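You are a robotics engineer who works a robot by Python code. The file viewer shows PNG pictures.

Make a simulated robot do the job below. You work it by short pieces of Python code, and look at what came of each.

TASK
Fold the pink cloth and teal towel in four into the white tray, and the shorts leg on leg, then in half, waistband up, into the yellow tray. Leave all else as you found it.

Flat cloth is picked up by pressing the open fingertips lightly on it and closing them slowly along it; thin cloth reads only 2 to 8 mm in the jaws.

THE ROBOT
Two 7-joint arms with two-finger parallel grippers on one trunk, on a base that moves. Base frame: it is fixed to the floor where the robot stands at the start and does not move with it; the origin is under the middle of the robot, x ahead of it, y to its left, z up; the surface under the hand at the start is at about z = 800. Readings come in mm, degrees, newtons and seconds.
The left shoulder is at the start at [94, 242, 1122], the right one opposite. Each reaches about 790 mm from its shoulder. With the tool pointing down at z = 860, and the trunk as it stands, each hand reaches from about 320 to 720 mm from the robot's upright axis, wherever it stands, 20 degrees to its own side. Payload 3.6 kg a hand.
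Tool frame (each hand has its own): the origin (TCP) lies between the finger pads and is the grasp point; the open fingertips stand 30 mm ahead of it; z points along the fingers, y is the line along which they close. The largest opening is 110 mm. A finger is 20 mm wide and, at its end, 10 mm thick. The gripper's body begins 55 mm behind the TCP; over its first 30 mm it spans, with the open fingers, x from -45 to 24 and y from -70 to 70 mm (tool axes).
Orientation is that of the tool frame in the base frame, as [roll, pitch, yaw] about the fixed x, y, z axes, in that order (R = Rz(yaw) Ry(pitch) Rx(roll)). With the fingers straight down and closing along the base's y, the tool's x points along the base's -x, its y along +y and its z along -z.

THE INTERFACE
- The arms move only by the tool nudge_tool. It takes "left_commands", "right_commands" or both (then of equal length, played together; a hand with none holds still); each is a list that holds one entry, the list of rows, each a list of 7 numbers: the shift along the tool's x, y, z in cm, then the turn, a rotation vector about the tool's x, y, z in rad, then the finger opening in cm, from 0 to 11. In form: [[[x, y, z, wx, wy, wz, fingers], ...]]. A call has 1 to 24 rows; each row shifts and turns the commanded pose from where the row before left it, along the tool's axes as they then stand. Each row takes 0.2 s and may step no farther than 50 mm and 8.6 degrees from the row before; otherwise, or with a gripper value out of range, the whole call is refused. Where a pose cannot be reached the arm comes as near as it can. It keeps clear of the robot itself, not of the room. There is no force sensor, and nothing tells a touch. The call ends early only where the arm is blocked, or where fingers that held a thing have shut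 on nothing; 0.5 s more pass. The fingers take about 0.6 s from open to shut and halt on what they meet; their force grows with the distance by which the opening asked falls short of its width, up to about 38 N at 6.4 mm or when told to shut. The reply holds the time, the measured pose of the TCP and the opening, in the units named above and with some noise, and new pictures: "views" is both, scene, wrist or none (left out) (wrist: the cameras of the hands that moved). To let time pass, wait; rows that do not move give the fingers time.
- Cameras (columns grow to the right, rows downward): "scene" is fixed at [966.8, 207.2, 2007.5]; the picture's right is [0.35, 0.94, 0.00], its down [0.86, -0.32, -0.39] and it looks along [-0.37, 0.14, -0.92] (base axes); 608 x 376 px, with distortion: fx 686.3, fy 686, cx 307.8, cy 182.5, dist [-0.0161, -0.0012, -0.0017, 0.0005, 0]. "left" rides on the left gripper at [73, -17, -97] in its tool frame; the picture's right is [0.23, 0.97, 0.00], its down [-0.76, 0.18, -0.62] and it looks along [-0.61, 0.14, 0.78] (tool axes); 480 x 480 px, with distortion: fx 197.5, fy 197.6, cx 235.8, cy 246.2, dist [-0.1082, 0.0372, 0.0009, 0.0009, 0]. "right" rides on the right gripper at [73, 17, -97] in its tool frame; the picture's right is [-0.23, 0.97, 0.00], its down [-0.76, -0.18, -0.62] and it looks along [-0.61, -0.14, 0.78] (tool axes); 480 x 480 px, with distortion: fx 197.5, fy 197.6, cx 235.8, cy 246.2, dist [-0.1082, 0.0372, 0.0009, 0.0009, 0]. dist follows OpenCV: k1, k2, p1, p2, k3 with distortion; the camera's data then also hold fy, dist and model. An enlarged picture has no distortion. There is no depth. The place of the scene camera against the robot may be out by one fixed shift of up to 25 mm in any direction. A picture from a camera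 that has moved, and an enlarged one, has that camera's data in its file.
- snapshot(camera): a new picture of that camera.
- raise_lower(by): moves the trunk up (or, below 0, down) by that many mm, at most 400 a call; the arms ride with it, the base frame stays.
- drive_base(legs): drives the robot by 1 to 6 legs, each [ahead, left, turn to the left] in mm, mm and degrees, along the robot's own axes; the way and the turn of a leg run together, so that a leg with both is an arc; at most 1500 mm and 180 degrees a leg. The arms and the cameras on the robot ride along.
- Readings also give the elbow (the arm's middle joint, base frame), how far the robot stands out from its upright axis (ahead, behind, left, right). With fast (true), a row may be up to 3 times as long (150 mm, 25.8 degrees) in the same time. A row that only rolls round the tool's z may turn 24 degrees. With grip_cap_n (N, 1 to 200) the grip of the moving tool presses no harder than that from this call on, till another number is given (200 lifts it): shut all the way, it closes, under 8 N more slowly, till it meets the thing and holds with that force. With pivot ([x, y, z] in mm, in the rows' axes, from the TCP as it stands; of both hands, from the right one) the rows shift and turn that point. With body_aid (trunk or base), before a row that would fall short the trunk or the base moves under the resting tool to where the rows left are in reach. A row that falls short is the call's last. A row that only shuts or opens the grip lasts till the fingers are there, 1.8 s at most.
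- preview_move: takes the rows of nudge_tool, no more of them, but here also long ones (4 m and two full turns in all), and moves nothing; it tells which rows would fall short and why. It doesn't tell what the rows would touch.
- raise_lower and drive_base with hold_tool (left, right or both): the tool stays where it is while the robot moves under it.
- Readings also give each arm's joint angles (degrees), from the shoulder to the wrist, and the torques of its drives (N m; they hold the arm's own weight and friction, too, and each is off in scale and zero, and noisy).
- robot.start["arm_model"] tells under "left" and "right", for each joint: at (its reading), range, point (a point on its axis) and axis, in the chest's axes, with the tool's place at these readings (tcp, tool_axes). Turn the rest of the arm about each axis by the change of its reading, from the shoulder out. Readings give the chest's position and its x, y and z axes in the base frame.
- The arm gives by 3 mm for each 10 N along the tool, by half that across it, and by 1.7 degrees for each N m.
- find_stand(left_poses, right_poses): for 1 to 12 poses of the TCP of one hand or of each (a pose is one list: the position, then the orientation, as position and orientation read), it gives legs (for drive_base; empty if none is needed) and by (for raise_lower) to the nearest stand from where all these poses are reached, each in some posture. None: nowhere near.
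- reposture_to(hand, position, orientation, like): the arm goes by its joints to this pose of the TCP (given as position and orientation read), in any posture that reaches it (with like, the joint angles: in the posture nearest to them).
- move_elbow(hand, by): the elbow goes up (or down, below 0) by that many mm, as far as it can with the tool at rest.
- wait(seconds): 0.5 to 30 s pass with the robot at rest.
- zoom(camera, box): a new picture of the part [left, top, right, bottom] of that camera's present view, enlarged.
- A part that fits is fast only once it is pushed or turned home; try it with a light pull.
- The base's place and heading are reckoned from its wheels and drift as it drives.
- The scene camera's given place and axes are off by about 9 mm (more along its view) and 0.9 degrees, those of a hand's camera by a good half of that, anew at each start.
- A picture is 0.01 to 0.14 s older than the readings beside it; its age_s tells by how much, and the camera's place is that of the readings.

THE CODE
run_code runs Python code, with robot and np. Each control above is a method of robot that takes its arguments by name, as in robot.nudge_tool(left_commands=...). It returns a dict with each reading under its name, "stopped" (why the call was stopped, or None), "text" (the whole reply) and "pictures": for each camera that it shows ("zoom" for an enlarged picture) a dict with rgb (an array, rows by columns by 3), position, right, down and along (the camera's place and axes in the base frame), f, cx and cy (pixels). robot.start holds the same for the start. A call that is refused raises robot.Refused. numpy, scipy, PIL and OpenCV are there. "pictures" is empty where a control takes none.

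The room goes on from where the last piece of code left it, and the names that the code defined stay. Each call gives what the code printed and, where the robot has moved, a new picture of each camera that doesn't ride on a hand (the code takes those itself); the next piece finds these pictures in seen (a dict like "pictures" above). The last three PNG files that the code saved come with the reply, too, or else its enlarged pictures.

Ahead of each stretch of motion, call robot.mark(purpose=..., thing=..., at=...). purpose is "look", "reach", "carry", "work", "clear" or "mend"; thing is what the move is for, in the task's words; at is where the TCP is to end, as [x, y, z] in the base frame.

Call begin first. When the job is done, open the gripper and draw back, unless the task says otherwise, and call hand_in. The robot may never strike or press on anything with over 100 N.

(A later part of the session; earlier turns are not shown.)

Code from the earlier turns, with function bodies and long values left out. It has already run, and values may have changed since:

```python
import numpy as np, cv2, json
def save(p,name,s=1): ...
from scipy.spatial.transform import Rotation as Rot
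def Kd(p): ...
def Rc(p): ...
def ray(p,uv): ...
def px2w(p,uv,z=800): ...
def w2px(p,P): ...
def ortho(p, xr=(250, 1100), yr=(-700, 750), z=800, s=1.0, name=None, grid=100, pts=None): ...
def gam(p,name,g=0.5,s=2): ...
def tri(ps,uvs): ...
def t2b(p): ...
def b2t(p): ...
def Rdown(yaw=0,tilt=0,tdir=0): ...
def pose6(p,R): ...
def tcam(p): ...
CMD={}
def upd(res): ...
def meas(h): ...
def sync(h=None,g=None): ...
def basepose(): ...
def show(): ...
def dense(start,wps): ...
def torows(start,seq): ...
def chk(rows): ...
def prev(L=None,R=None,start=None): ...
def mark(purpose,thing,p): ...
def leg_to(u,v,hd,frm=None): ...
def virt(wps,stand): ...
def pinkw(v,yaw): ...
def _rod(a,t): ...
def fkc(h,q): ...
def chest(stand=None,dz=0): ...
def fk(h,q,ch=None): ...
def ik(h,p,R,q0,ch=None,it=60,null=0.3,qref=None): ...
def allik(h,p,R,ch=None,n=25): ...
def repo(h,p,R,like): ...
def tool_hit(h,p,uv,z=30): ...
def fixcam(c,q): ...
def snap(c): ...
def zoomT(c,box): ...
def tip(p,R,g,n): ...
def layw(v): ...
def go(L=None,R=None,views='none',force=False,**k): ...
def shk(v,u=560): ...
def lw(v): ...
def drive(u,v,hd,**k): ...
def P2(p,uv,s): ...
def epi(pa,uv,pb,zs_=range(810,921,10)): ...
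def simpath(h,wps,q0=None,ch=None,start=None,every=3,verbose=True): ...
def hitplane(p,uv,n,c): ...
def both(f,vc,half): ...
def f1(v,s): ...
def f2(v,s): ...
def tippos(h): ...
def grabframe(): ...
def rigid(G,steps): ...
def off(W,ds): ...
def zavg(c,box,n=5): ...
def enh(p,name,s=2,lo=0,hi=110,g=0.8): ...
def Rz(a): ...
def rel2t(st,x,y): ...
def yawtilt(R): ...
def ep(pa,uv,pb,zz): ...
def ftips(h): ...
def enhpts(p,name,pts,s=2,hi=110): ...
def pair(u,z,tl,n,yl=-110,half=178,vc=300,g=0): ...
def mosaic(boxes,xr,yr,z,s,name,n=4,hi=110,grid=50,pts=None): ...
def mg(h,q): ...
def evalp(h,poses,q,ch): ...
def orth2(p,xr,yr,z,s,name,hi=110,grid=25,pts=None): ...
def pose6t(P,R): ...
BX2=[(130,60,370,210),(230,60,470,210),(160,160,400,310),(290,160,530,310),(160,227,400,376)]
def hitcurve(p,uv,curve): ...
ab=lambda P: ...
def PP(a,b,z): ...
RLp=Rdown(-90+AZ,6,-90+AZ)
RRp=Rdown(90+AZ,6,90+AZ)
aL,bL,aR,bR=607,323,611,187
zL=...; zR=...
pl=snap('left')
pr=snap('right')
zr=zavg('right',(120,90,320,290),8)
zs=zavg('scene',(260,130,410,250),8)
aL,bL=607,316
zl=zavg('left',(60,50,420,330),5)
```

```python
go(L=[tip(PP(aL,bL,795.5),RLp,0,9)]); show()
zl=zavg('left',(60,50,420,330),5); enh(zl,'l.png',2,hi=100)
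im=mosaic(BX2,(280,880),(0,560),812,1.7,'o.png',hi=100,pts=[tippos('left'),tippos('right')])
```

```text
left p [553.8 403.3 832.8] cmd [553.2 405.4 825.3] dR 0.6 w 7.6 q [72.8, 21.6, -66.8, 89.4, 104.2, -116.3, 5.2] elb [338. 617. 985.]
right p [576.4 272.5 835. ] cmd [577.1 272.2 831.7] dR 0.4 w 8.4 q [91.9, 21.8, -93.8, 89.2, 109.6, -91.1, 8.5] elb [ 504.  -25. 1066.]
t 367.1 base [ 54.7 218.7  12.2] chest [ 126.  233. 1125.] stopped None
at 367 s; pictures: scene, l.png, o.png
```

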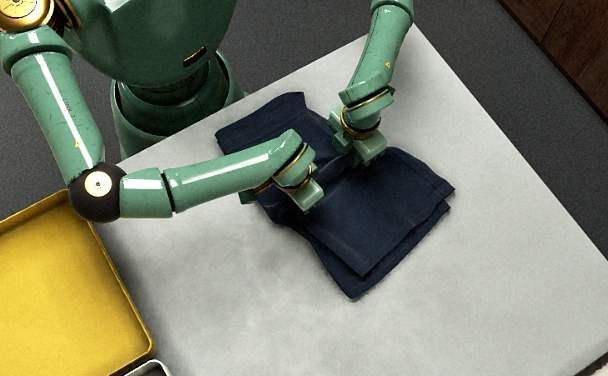

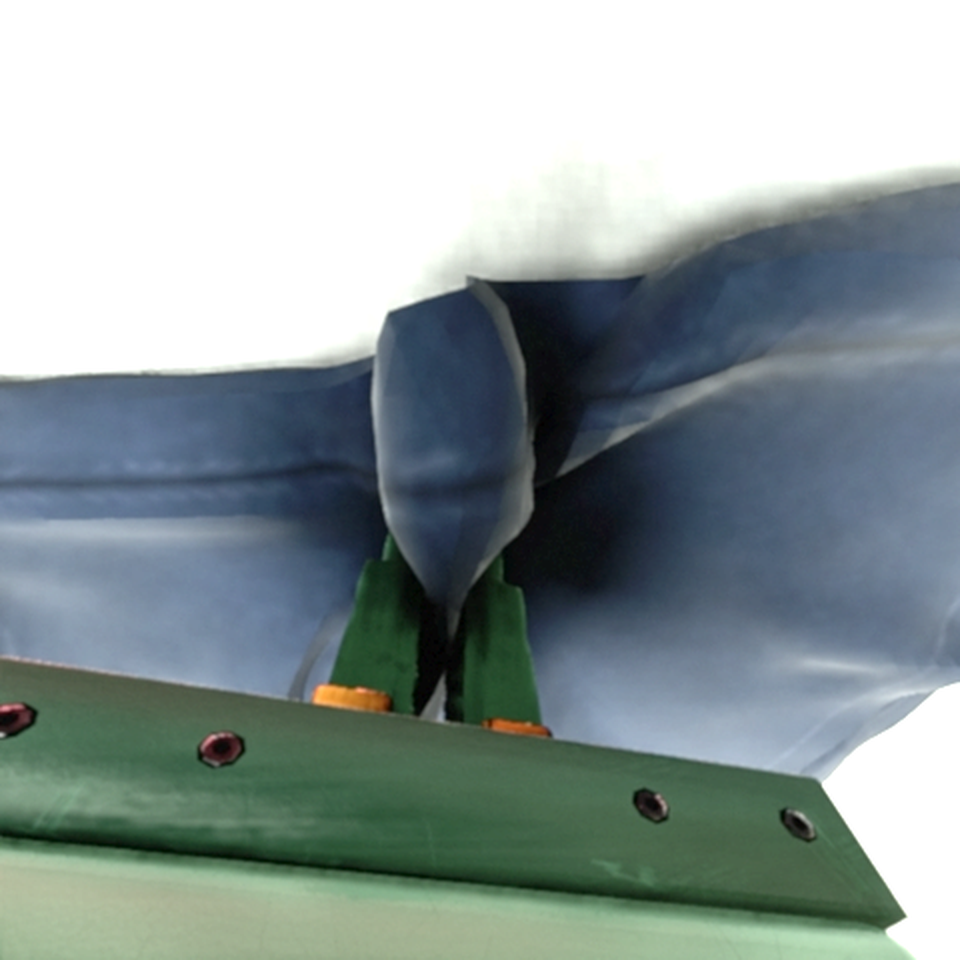

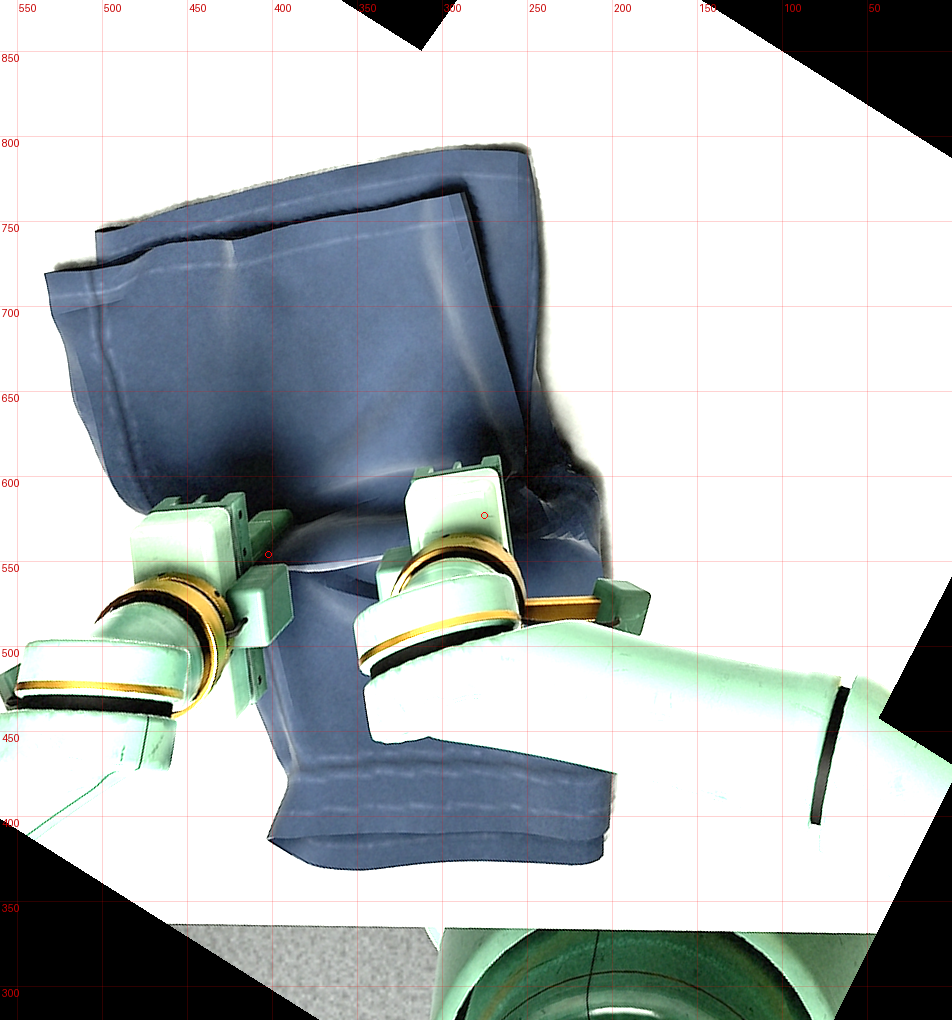

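```python
mark('work','shorts',PP(607,316,920))
go(L=[tip(PP(608,316,815),RLp,0,2),tip(PP(608,316,885),RLp,0,4)],R=[tip(PP(611,187,820),RRp,0,2),tip(PP(611,187,895),RRp,0,4)]); show()
zl=zavg('left',(0,0,480,330),3); enh(zl,'l.png',2,hi=100)
zr=zavg('right',(0,0,480,330),3); enh(zr,'r.png',2,hi=100)
zs=zavg('scene',(200,60,480,320),4); enh(zs,'z.png',2,hi=100)
```

```text
left p [553.9 404.6 915.3] cmd [554.2 405.5 914.8] dR 0.4 w 7.2 q [84.5, 23.2, -68.8, 92.6, 119.2, -122.8, 13.7] elb [ 356.  629. 1042.]
right p [577.4 271.8 924.6] cmd [577.1 272.2 924.8] dR 0.4 w 7.2 q [102.4, 22.9, -91.7, 92.2, 122.6, -99.1, 13.2] elb [ 508.  -30. 1122.]
t 368.8 base [ 54.7 218.7  12.2] chest [ 127.  234. 1125.] stopped None
at 369 s; pictures: scene, l.png, r.png, z.png
```

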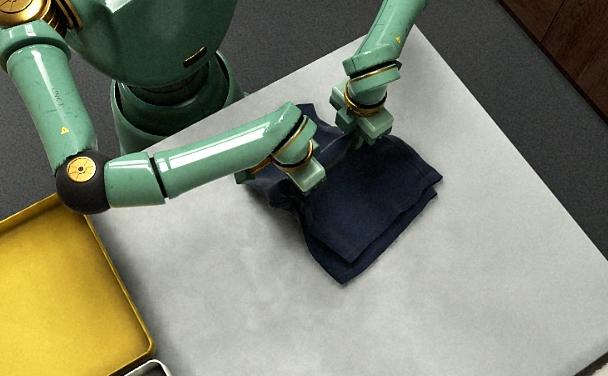

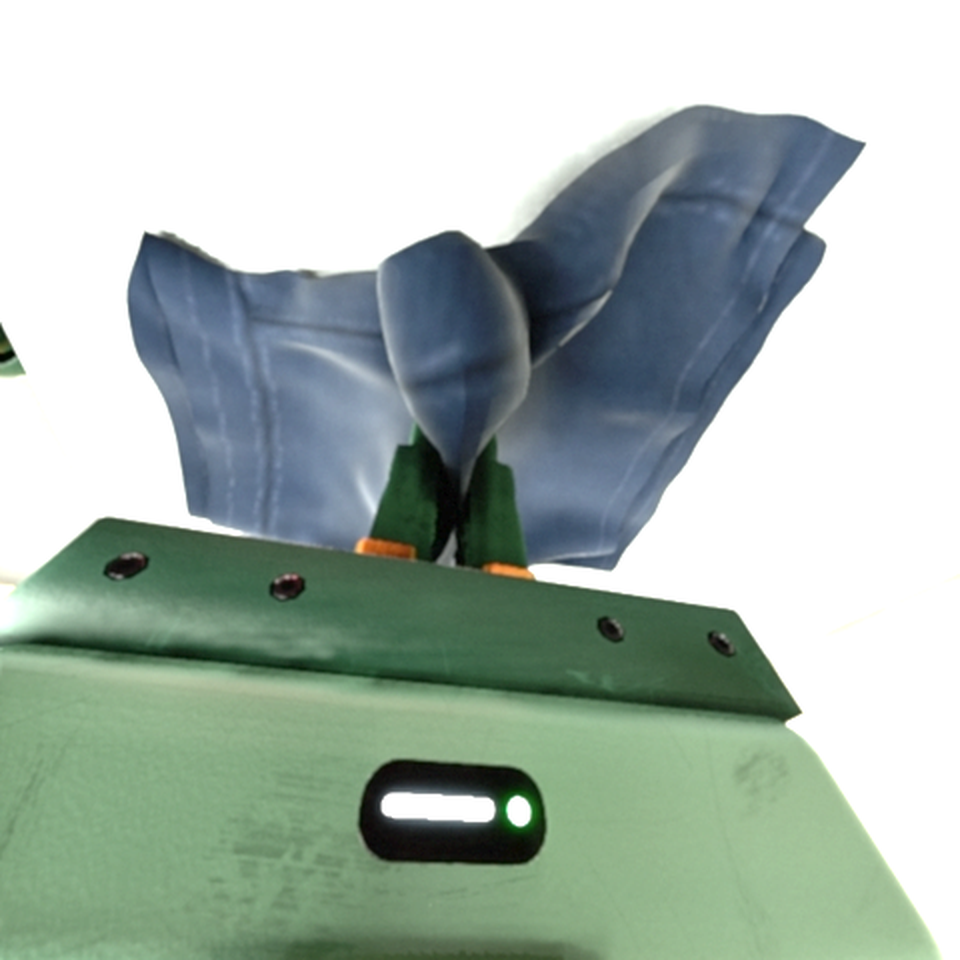

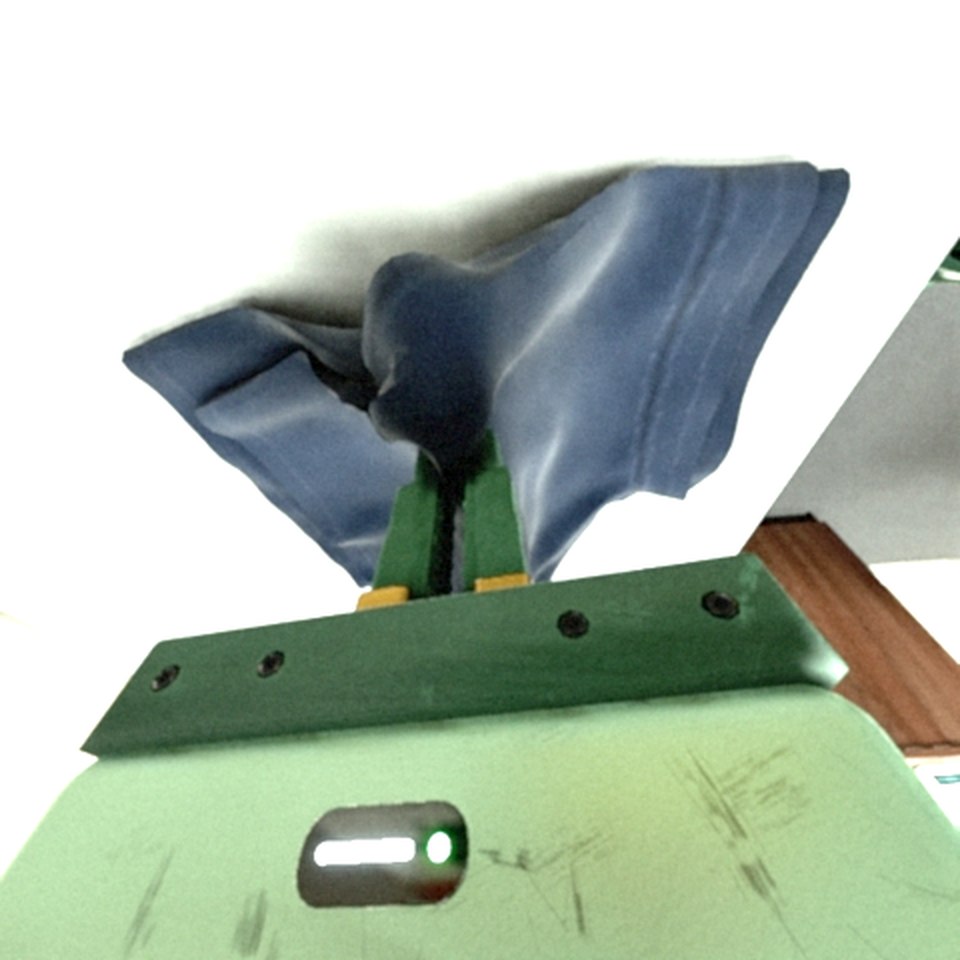

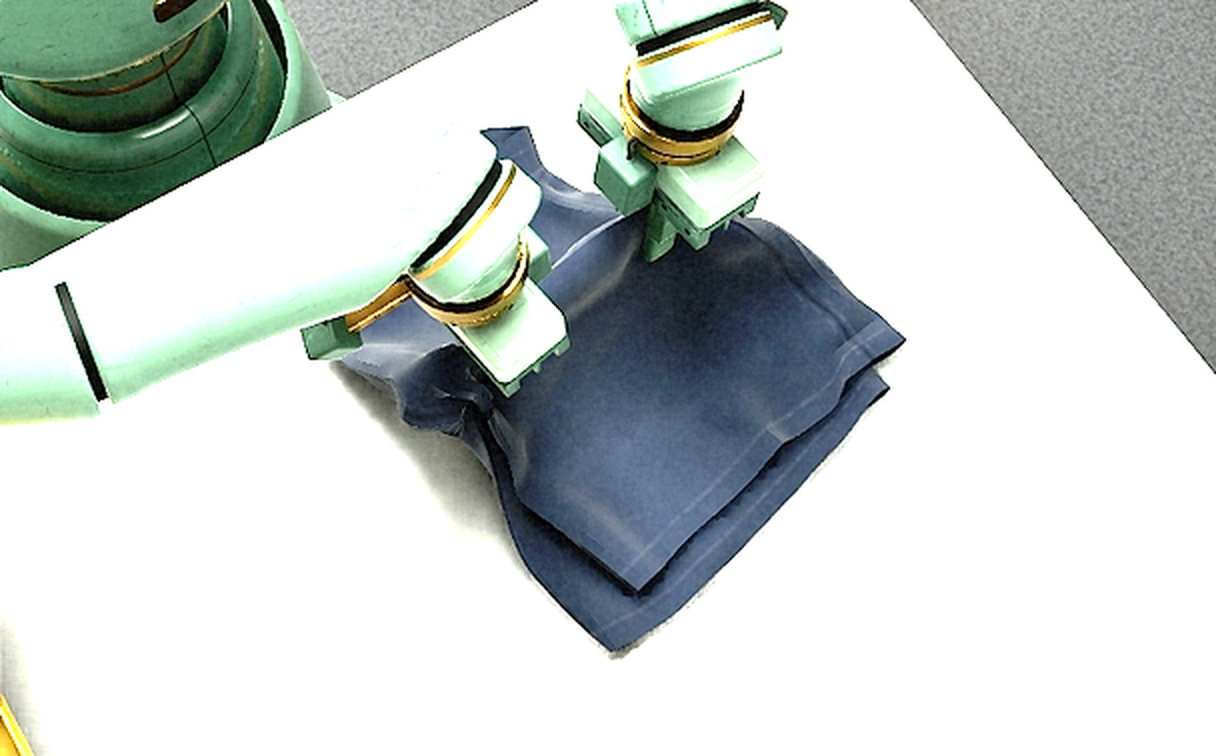

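```python
def duo(u,v,z,az,tl,n,g=0,dz=-10,du=0,half=64.5,inw=6):
    """pair centre; tl>0: fingers lean forward"""
    Q=Rz(az); b=Q@[0,1.,0]; a=Q@[1.,0,0]
    T=Rot.from_rotvec(np.cross([0,0,-1.],a)*np.radians(tl)).as_matrix()
    c=np.array([u,v,z],float)
    return tip(c+b*half+[0,0,dz]+a*du,T@Rdown(az-90,inw,az-90),g,n),tip(c-b*half,T@Rdown(az+90,inw,az+90),g,n)
def go2(P,**k): return go(L=[p[0] for p in P],R=[p[1] for p in P],**k)
P1=[duo(566,339,1020,8.5,0,5,du=-2),duo(500,322,1100,11,5,5,du=-1)]
qL,_=simpath('left',[p[0] for p in P1]); qR,_=simpath('right',[p[1] for p in P1])
for stand in [(60,-240,0),(90,-240,0)]:
    ch=chest(stand); print(stand)
    st=duo(stand[0]+455,-230,1100,-1,5,1)
    P2_=[duo(415,-277,1050,0,3,6),duo(420,-277,1010,0,0,3),duo(520,-277,915,0,-8,5),duo(590,-277,850,0,-14,4),duo(625,-277,825,0,-18,3)]
    simpath('left',[p[0] for p in P2_],q0=qL,ch=ch,start=list(st[0][:3])); simpath('right',[p[1] for p in P2_],q0=qR,ch=ch,start=list(st[1][:3]))
```

```text
left 4 [ 554.  406. 1040.] [ 112.   24.  -85.   89.  141. -116.   11.] e0 el [ 359.  635. 1177.] mg 23
   left 9 [ 484.  388. 1120.] [ 128.   29.  -87.  103.  150. -113.   23.] e0 el [ 323.  649. 1247.] mg 14
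   right 4 [ 576.  272. 1050.] [ 115.   21.  -86.   88.  141. -114.   19.] e0 el [ 501.  -22. 1189.] mg 23
   right 9 [ 510.  255. 1130.] [ 128.   25.  -86.  101.  151. -114.   27.] e0 el [ 476.  -49. 1254.] mg 13
(60, -240, 0)
   left 5 [ 413. -209. 1070.] [ 126.   24.  -85.  122.  144. -102.   41.] e0 el [ 425.   99. 1244.] mg 20
   left 8 [ 420. -209. 1030.] [ 120.   24.  -88.  122.  139. -101.   40.] e0 el [ 437.   99. 1212.] mg 22
   left 13 [ 524. -209.  935.] [ 102.   21.  -89.   97.  132. -105.   20.] e0 el [ 456.   84. 1119.] mg 32
   left 17 [ 597. -209.  869.] [  90.   12.  -83.   68.  130. -113.    4.] e0 el [ 459.   34. 1060.] mg 34
   left 20 [ 634. -209.  843.] [  86.    1.  -75.   43.  126. -121.   -6.] e0 el [ 456.  -23. 1043.] mg 24
   right 5 [ 413. -345. 1080.] [ 129.   38.  -86.  128.  149. -105.   35.] e0 el [ 387. -652. 1241.] mg 15
   right 8 [ 420. -345. 1040.] [ 123.   38.  -89.  129.  143. -102.   33.] e0 el [ 398. -653. 1214.] mg 15
   right 13 [ 524. -345.  945.] [ 104.   33.  -91.  104.  134. -105.   14.] e0 el [ 430. -628. 1131.] mg 30
   right 17 [ 597. -345.  879.] [  93.   23.  -86.   76.  133. -112.    1.] e0 el [ 447. -578. 1075.] mg 31
   right 20 [ 634. -345.  853.] [  88.   13.  -80.   55.  132. -121.   -7.] e0 el [ 454. -528. 1052.] mg 32
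(90, -240, 0)
   left 5 [ 413. -209. 1070.] [ 127.   23.  -84.  127.  145. -101.   46.] e0 el [ 452.   96. 1252.] mg 17
   left 8 [ 420. -209. 1030.] [121.  23. -87. 127. 139. -98.  45.] e0 el [ 466.   96. 1220.] mg 17
   left 13 [ 524. -209.  935.] [ 102.   22.  -90.  105.  131. -102.   24.] e0 el [ 484.   92. 1123.] mg 33
   left 17 [ 597. -209.  869.] [  91.   15.  -86.   78.  130. -109.    9.] e0 el [ 487.   54. 1063.] mg 34
   left 20 [ 634. -209.  843.] [  86.    8.  -80.   59.  129. -117.    1.] e0 el [ 486.   13. 1041.] mg 31
   right 5 [ 413. -345. 1080.] [ 130.   38.  -84.  134.  150. -103.   39.] e0 el [ 412. -653. 1248.] mg 10
   right 8 [ 420. -345. 1040.] [ 124.   38.  -87.  135.  144. -100.   37.] e0 el [ 425. -654. 1221.] mg 9
   right 13 [ 524. -345.  945.] [ 105.   35.  -92.  111.  134. -103.   18.] e0 el [ 454. -638. 1135.] mg 30
   right 17 [ 597. -345.  879.] [  93.   27.  -88.   86.  132. -109.    5.] e0 el [ 471. -597. 1078.] mg 32
   right 20 [ 634. -345.  853.] [  89.   19.  -83.   68.  134. -116.   -2.] e0 el [ 479. -559. 1054.] mg 30
at 369 s; pictures: none, as the robot has not moved
```

```python
P1=[duo(566,339,1020,8.5,0,5,du=-2),duo(500,322,1100,11,5,6,du=-1)]
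mark('carry','shorts',P1[-1][1][0])
go2(P1); show()
zl=zavg('left',(0,0,480,330),3); enh(zl,'l.png',2,hi=100)
zr=zavg('right',(0,0,480,330),3); enh(zr,'r.png',2,hi=100)
zs=zavg('scene',(170,20,420,250),4); enh(zs,'z.png',2,hi=100)
```

```text
left p [ 484.6  387.1 1119.8] cmd [ 483.6  387.7 1119.7] dR 0.2 w 7.2 q [116.8, 26.9, -73.1, 103.0, 151.3, -128.2, 35.0] elb [ 344.  646. 1205.]
right p [ 510.   254.2 1129.6] cmd [ 510.4  255.1 1129.7] dR 0.3 w 7.2 q [130.0, 25.6, -87.8, 100.9, 150.9, -112.2, 25.1] elb [ 472.  -52. 1261.]
t 371.8 base [ 54.7 218.7  12.2] chest [ 127.  234. 1126.] stopped None
at 374 s; pictures: scene, l.png, r.png, z.png
```

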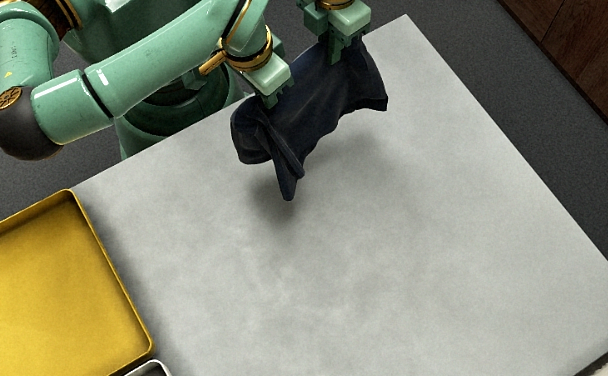

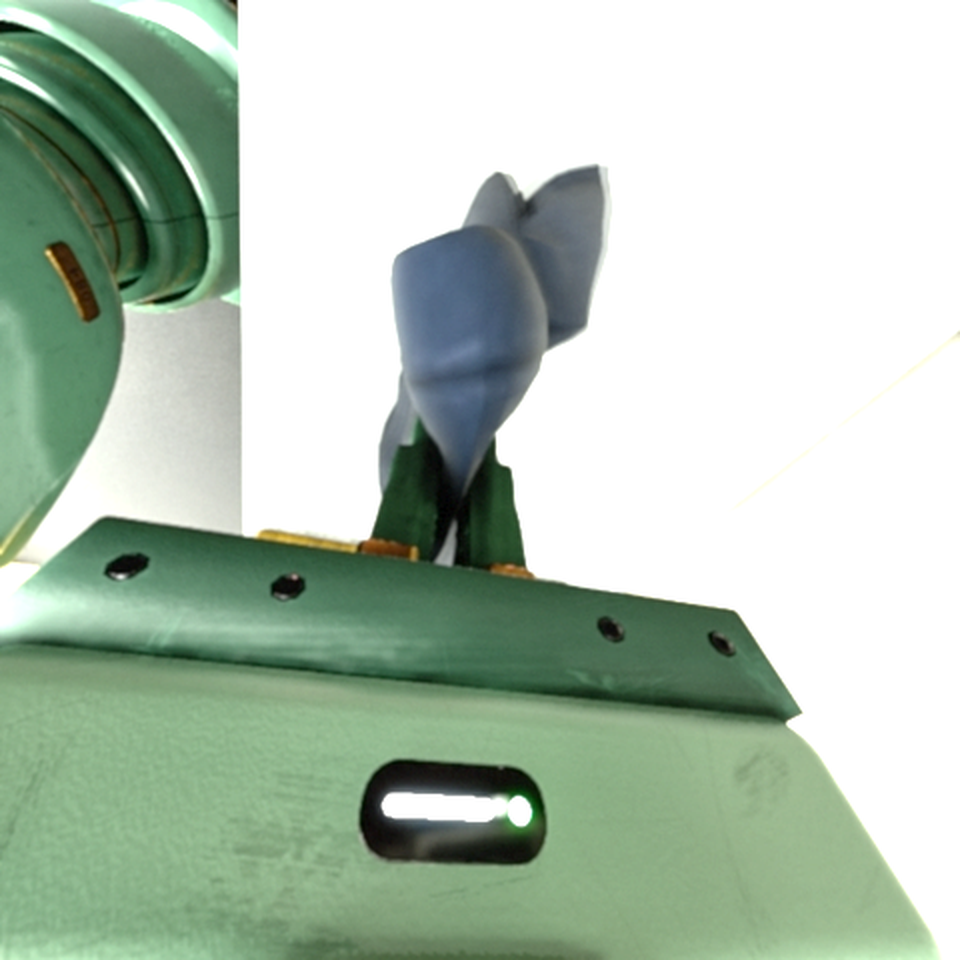

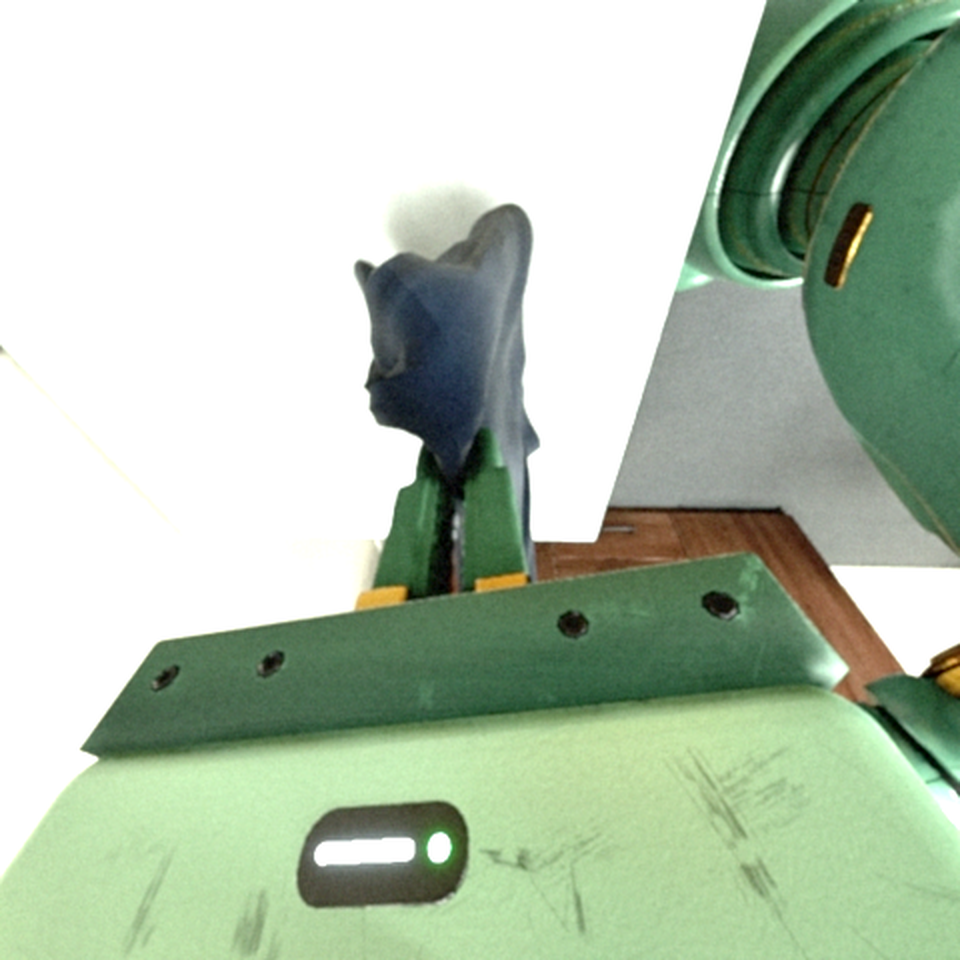

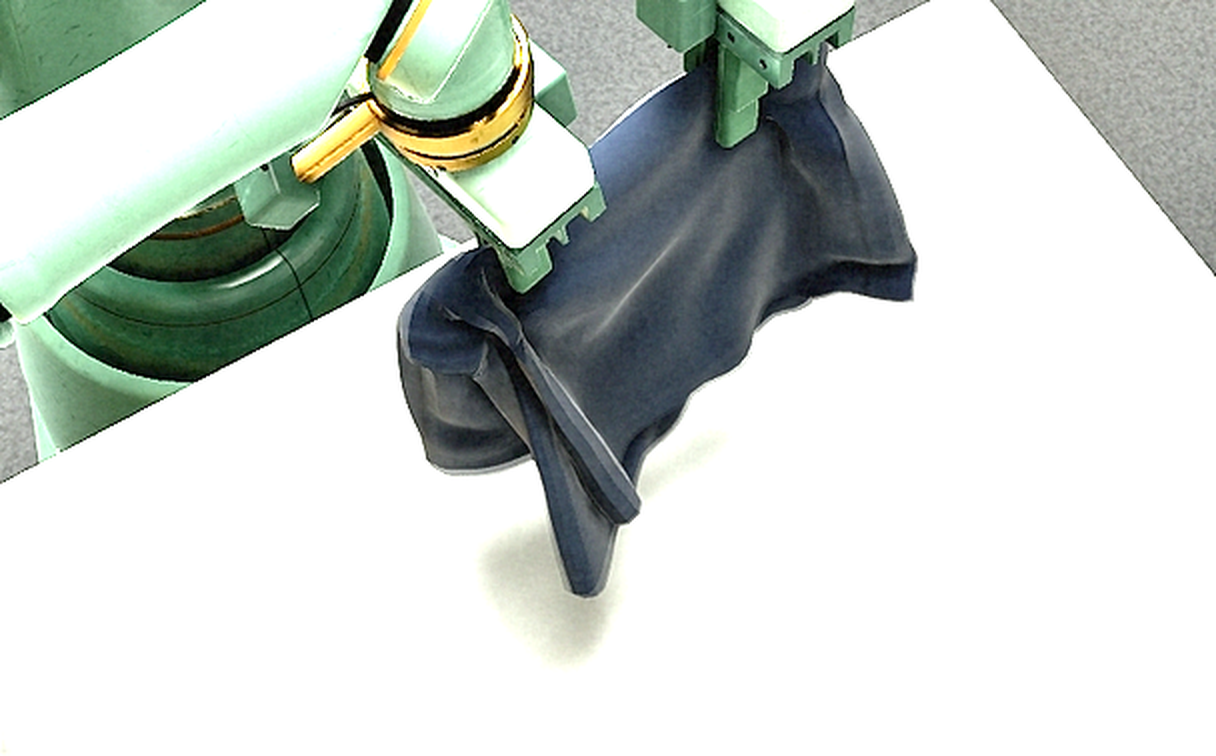

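```python
for a,b in [((590,596),(360,262)),((440,470),(515,205))]:
    X,e=tri([zs,zr],[P2(zs,a,2),P2(zr,b,2)]); print('R',a,b,X.round(),np.round(e,1))
for a,b in [((912,298),(603,167)),((915,255),(603,167)),((912,298),(588,325))]:
    X,e=tri([zs,zl],[P2(zs,a,2),P2(zl,b,2)]); print('L',a,b,X.round(),np.round(e,1))
for a in [(590,596),(630,520),(700,385),(760,320),(912,298),(440,470)]: print(a,[px2w(zs,[P2(zs,a,2)],z)[0].round().tolist() for z in (880,910)])
print(tippos('left').round(),tippos('right').round())
```

```text
R (590, 596) (360, 262) [605. 239. 901.] [0.6 0.6]
R (440, 470) (515, 205) [492. 211. 884.] [0.7 0.7]
L (912, 298) (603, 167) [550. 483. 906.] [0.5 0.5]
L (915, 255) (603, 167) [541. 484. 939.] [3.6 3.6]
L (912, 298) (588, 325) [573. 434. 987.] [19.9 19.9]
(590, 596) [[598.0, 243.0, 880.0], [608.0, 238.0, 910.0]]
(630, 520) [[571.0, 285.0, 880.0], [583.0, 279.0, 910.0]]
(700, 385) [[522.0, 362.0, 880.0], [535.0, 353.0, 910.0]]
(760, 320) [[506.0, 413.0, 880.0], [519.0, 403.0, 910.0]]
(912, 298) [[540.0, 495.0, 880.0], [552.0, 482.0, 910.0]]
(440, 470) [[490.0, 213.0, 880.0], [503.0, 208.0, 910.0]]
[ 487.  385. 1090.] [ 512.  259. 1100.]
at 374 s; pictures: none, as the robot has not moved
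```

```python
mark('carry','shorts',(545,-300,1130))
drive(90,-240,0); CMD['left'][2]=0; CMD['right'][2]=0; show()
print(tippos('left').round(),tippos('right').round())
ps=snap('scene'); save(ps,'s.png',2)
pl=snap('left'); pr=snap('right'); enh(pl,'l.png',2,hi=200); enh(pr,'r.png',2,hi=200)
```

```text
left p [ 549.1 -167.  1119.4] cmd [ 549.1 -167.  1119.4] dR 0.0 w 7.2 q [117.0, 26.9, -73.3, 103.2, 151.1, -128.2, 35.2] elb [ 463.  115. 1205.]
right p [ 548.9 -302.  1129.3] cmd [ 548.9 -302.  1129.3] dR 0.0 w 7.2 q [129.9, 25.6, -87.8, 100.8, 150.8, -112.2, 25.0] elb [ 450. -594. 1261.]
t 376.9 base [  92.1 -245.3    0.3] chest [ 169. -246. 1126.] stopped None
[ 552. -170. 1090.] [ 551. -299. 1100.]
at 378 s; pictures: scene, s.png, l.png, r.png
```

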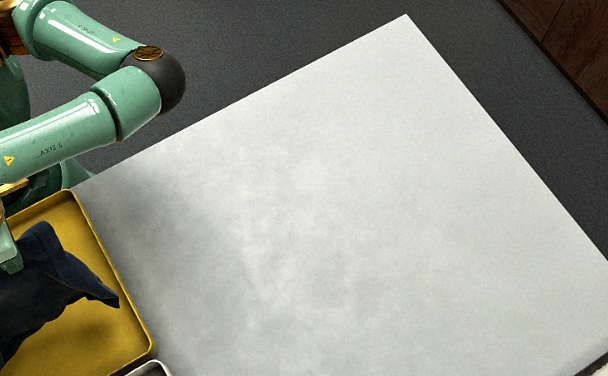

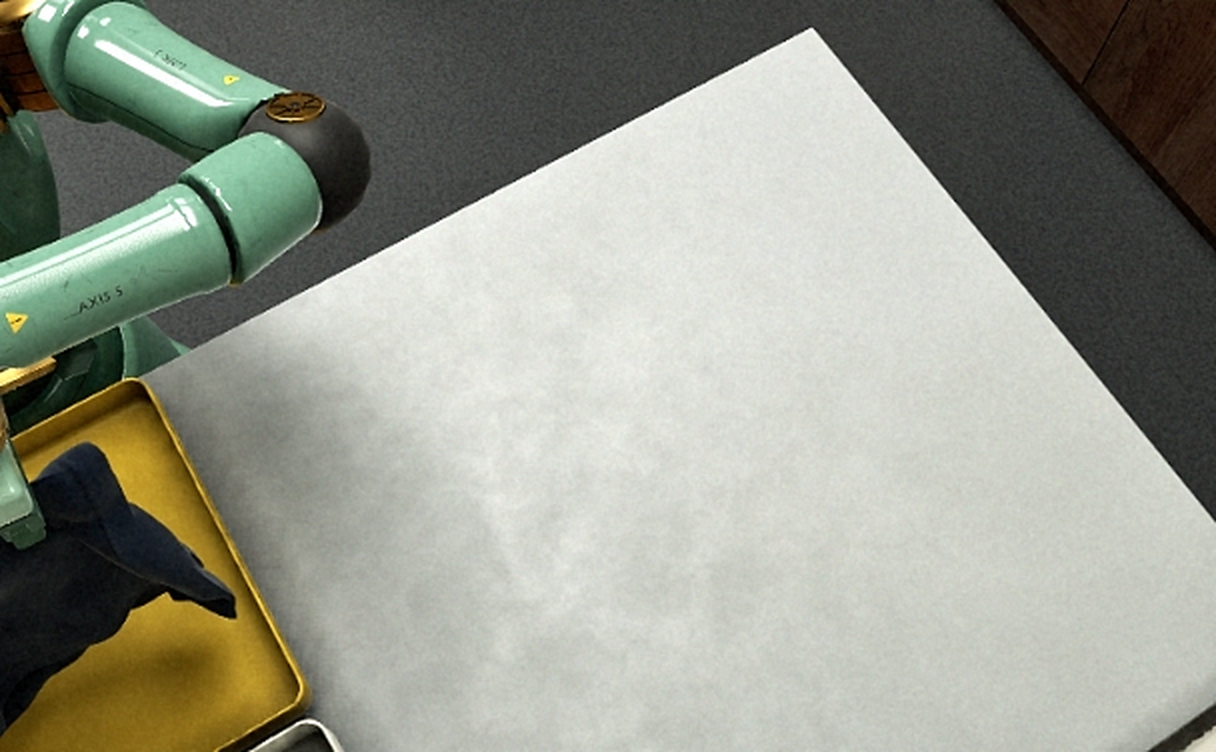

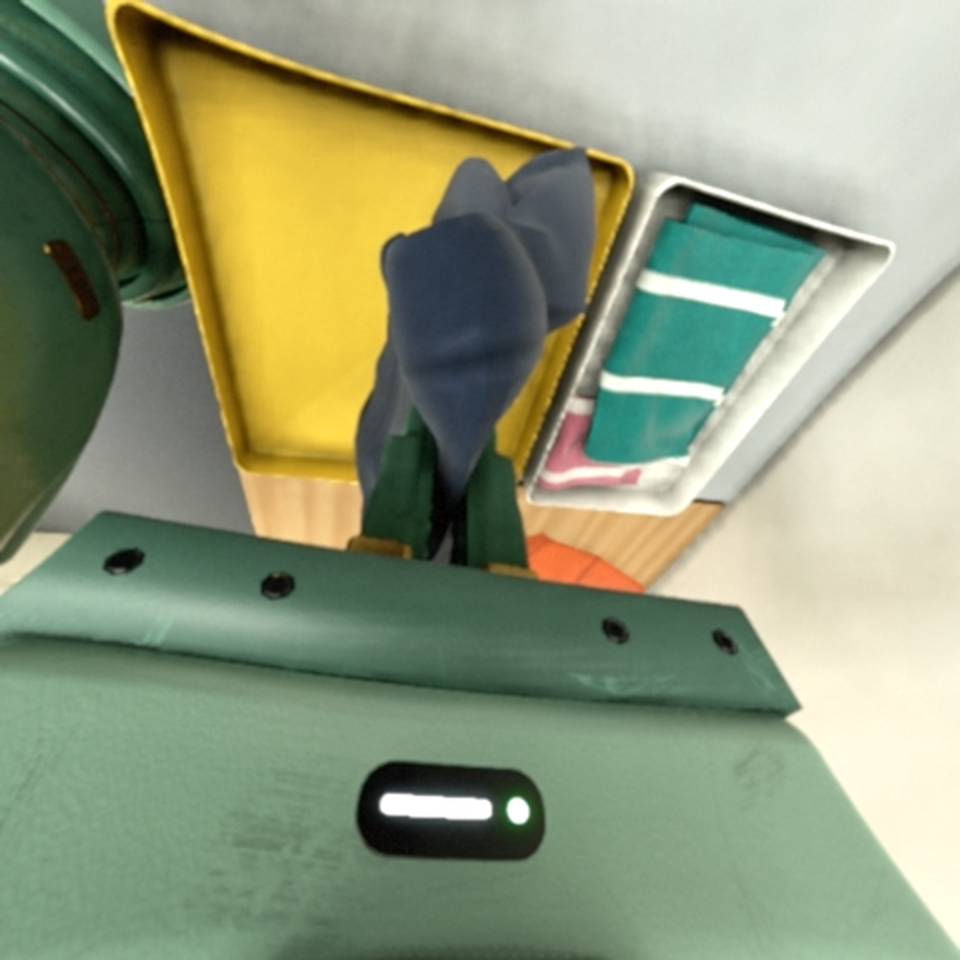

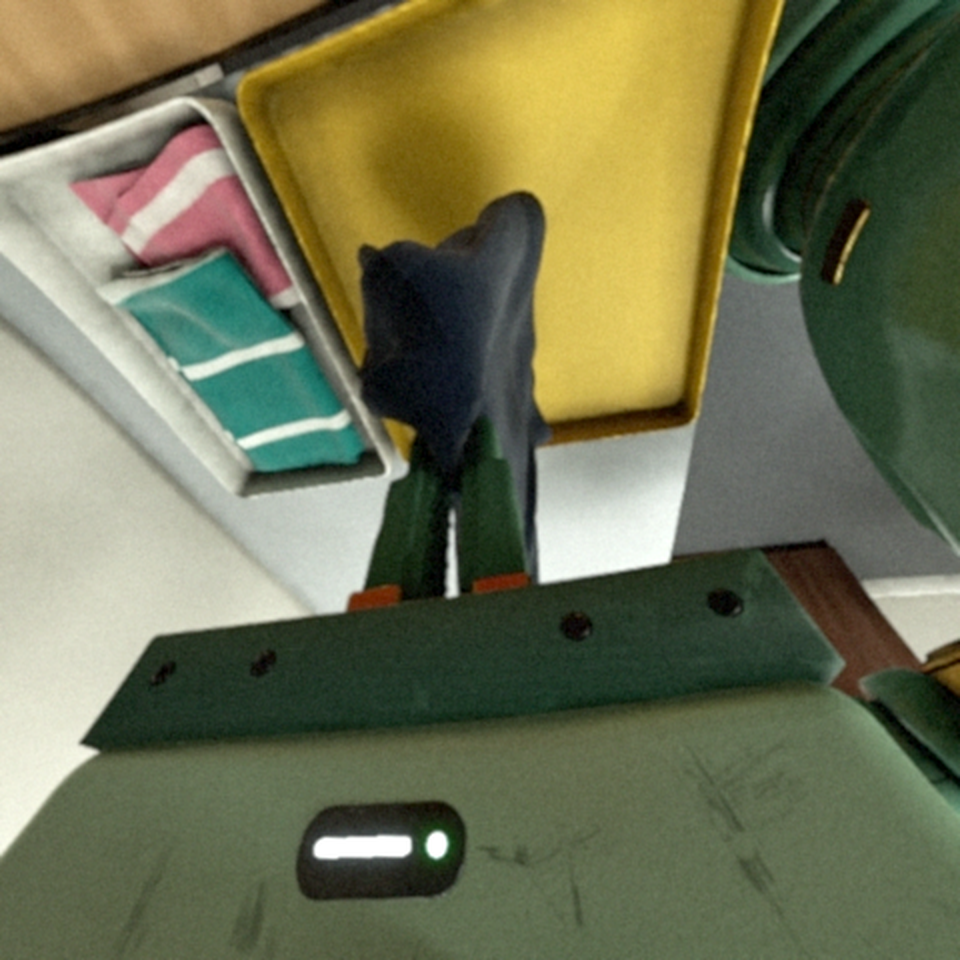

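```python
print('L rim',px2w(pl,[P2(pl,a,2) for a in [(110,2),(632,165),(240,472),(185,260),(370,85),(560,370)]],848).round().tolist())
print('R rim',px2w(pr,[P2(pr,a,2) for a in [(240,85),(697,422),(745,150),(300,245),(620,432),(380,15)]],848).round().tolist())
print('scene rim',px2w(ps,[P2(ps,a,2) for a in [(140,380),(305,698),(20,432),(225,748),(220,540)]],848).round().tolist())
print('L floor',px2w(pl,[P2(pl,a,2) for a in [(160,40),(250,455),(595,190)]],803).round().tolist())
print('R floor',px2w(pr,[P2(pr,a,2) for a in [(272,118),(685,402)]],803).round().tolist())
```

```text
L rim [[348.0, -89.0, 848.0], [676.0, -80.0, 848.0], [350.0, -448.0, 848.0], [345.0, -212.0, 848.0], [487.0, -81.0, 848.0], [685.0, -252.0, 848.0]]
R rim [[693.0, -440.0, 848.0], [358.0, -90.0, 848.0], [358.0, -327.0, 848.0], [703.0, -344.0, 848.0], [442.0, -91.0, 848.0], [587.0, -444.0, 848.0]]
scene rim [[352.0, -80.0, 848.0], [690.0, -83.0, 848.0], [341.0, -193.0, 848.0], [691.0, -158.0, 848.0], [529.0, -84.0, 848.0]]
L floor [[346.0, -95.0, 803.0], [346.0, -460.0, 803.0], [671.0, -103.0, 803.0]]
R floor [[700.0, -427.0, 803.0], [356.0, -86.0, 803.0]]
at 378 s; pictures: none, as the robot has not moved
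```

```python
P3_=[duo(470,-270,1092,0,3,4,half=65.5,inw=2),duo(418,-281,1040,0,0,5,half=66.5,inw=-1)]
r=prev([p[0] for p in P3_],[p[1] for p in P3_])
if 'every row' in r['text']:
    mark('carry','shorts',P3_[-1][1][0])
    go2(P3_); show()
    zl=zavg('left',(0,0,480,330),3); enh(zl,'l.png',2,hi=170)
    zr=zavg('right',(0,0,480,330),3); enh(zr,'r.png',2,hi=170)
    zs=zavg('scene',(0,150,200,376),4); enh(zs,'z.png',2,hi=130)
```

```text
left (9, np.float64(26.7), np.float64(1.1))
right (9, np.float64(26.4), np.float64(1.1))
every row is in reach
left p [ 417.3 -215.2 1060.1] cmd [ 418. -215. 1060.] dR 0.5 w 7.2 q [120.6, 17.4, -80.1, 122.7, 151.2, -114.8, 55.0] elb [ 473.   65. 1224.]
right p [ 417.2 -346.1 1069.9] cmd [ 418. -347. 1070.] dR 0.4 w 7.2 q [134.0, 33.7, -90.6, 131.3, 154.1, -104.2, 39.4] elb [ 425. -633. 1268.]
t 380.4 base [  92.1 -245.     0.3] chest [ 169. -246. 1126.] stopped None
at 382 s; pictures: scene, l.png, r.png, z.png
```

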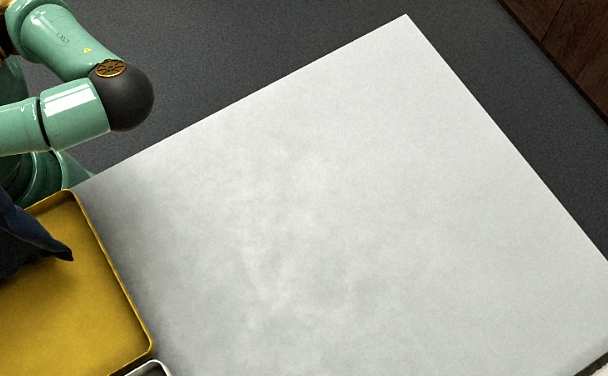

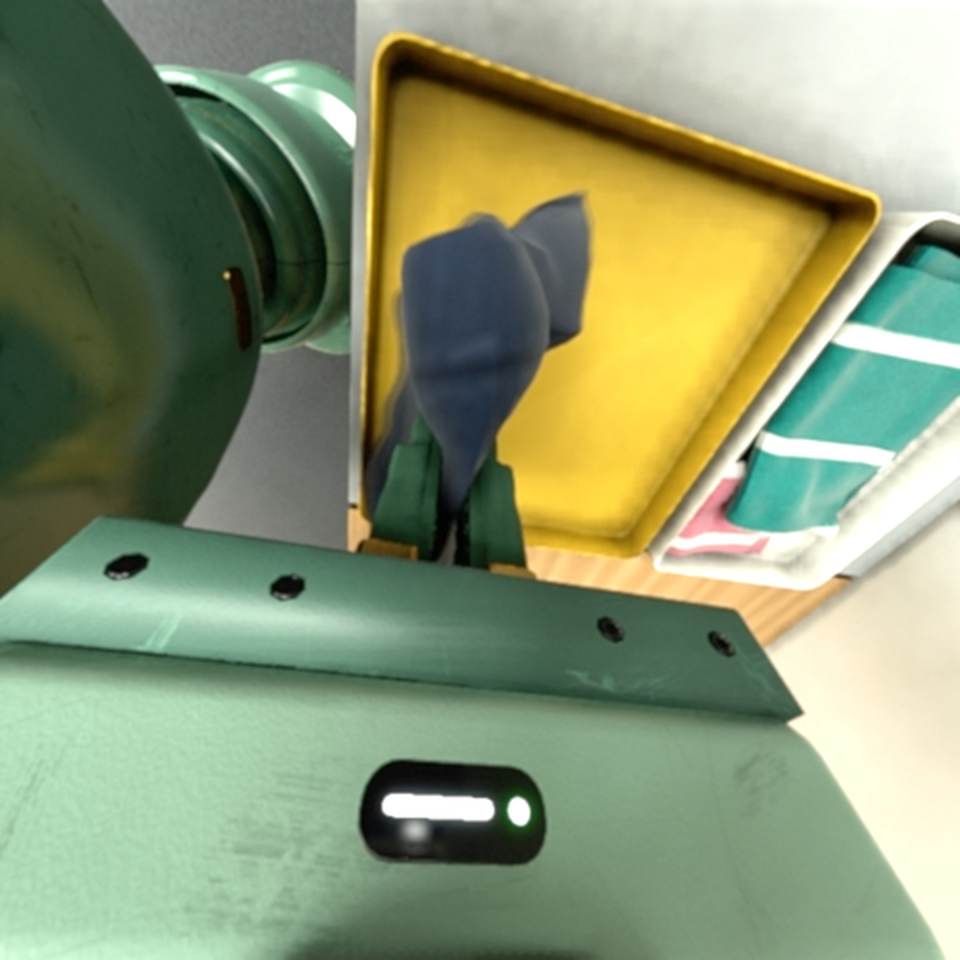

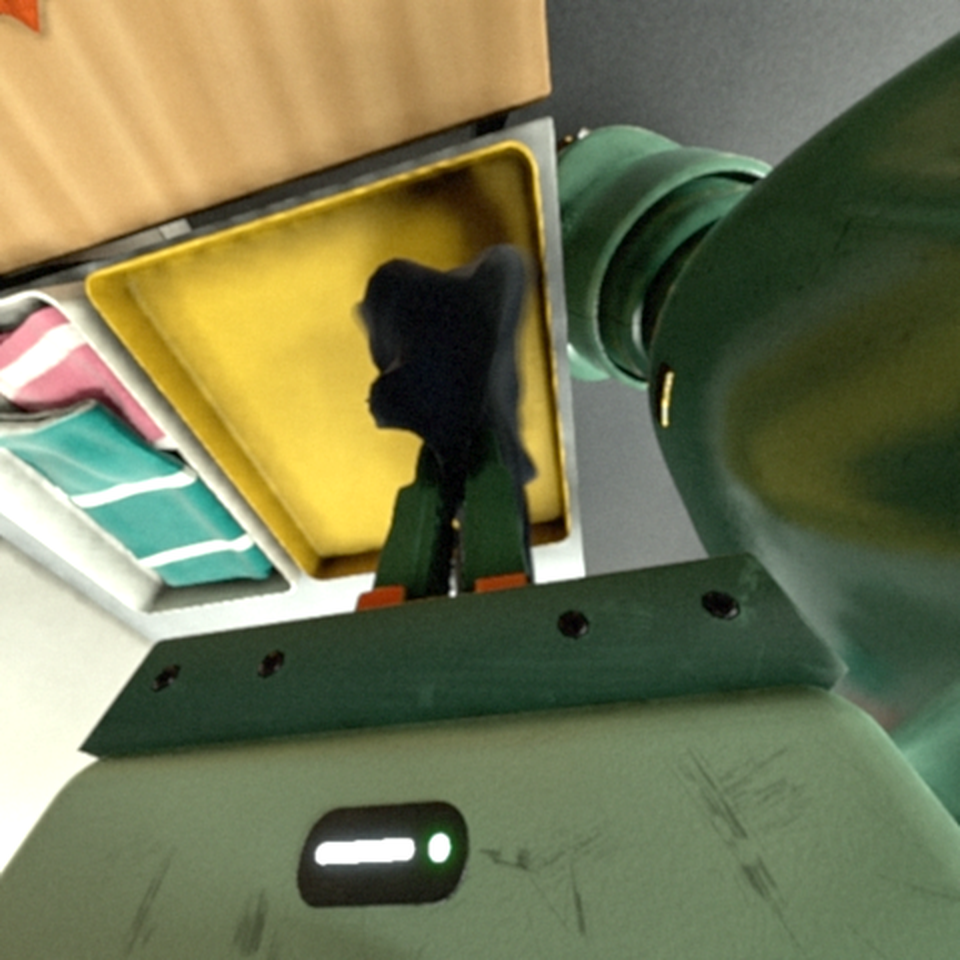

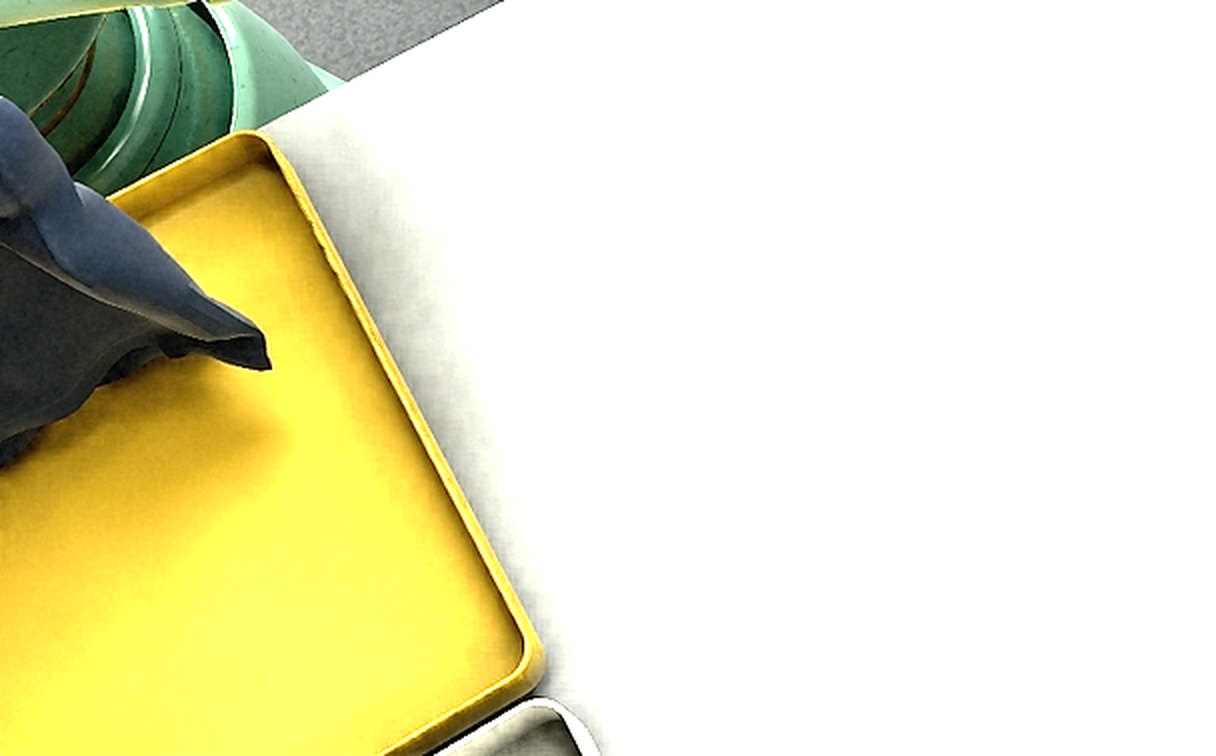

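```python
K=dict(half=66.5,inw=0)
P4=[duo(420,-281,1012,0,0,2,**K),duo(468,-281,991,0,-5,2,**K),duo(520,-281,968,0,-10,3,**K)]
r=prev([p[0] for p in P4],[p[1] for p in P4])
if 'every row' in r['text']:
    mark('carry','shorts',(640,-347,853))
    go2(P4); show()
    zl=zavg('left',(0,0,480,330),3); enh(zl,'l.png',2,hi=130)
    zr=zavg('right',(0,0,480,330),3); enh(zr,'r.png',2,hi=100)
    zs=zavg('scene',(0,190,180,376),4); enh(zs,'z.png',2,hi=110)
```

```text
left (7, np.float64(31.7), np.float64(2.5))
right (7, np.float64(31.7), np.float64(2.5))
every row is in reach
left p [ 524.9 -214.4  987.7] cmd [ 525.2 -214.5  987.5] dR 0.1 w 7.2 q [104.2, 17.3, -82.7, 100.1, 145.6, -122.4, 36.3] elb [ 490.   65. 1136.]
right p [ 524.9 -346.2  997.1] cmd [ 525.2 -347.5  997.5] dR 0.2 w 7.2 q [117.3, 31.1, -96.5, 108.7, 147.3, -108.8, 21.7] elb [ 465. -621. 1192.]
t 384.2 base [  92.  -245.     0.3] chest [ 169. -246. 1125.] stopped None
at 385 s; pictures: scene, l.png, r.png, z.png
```

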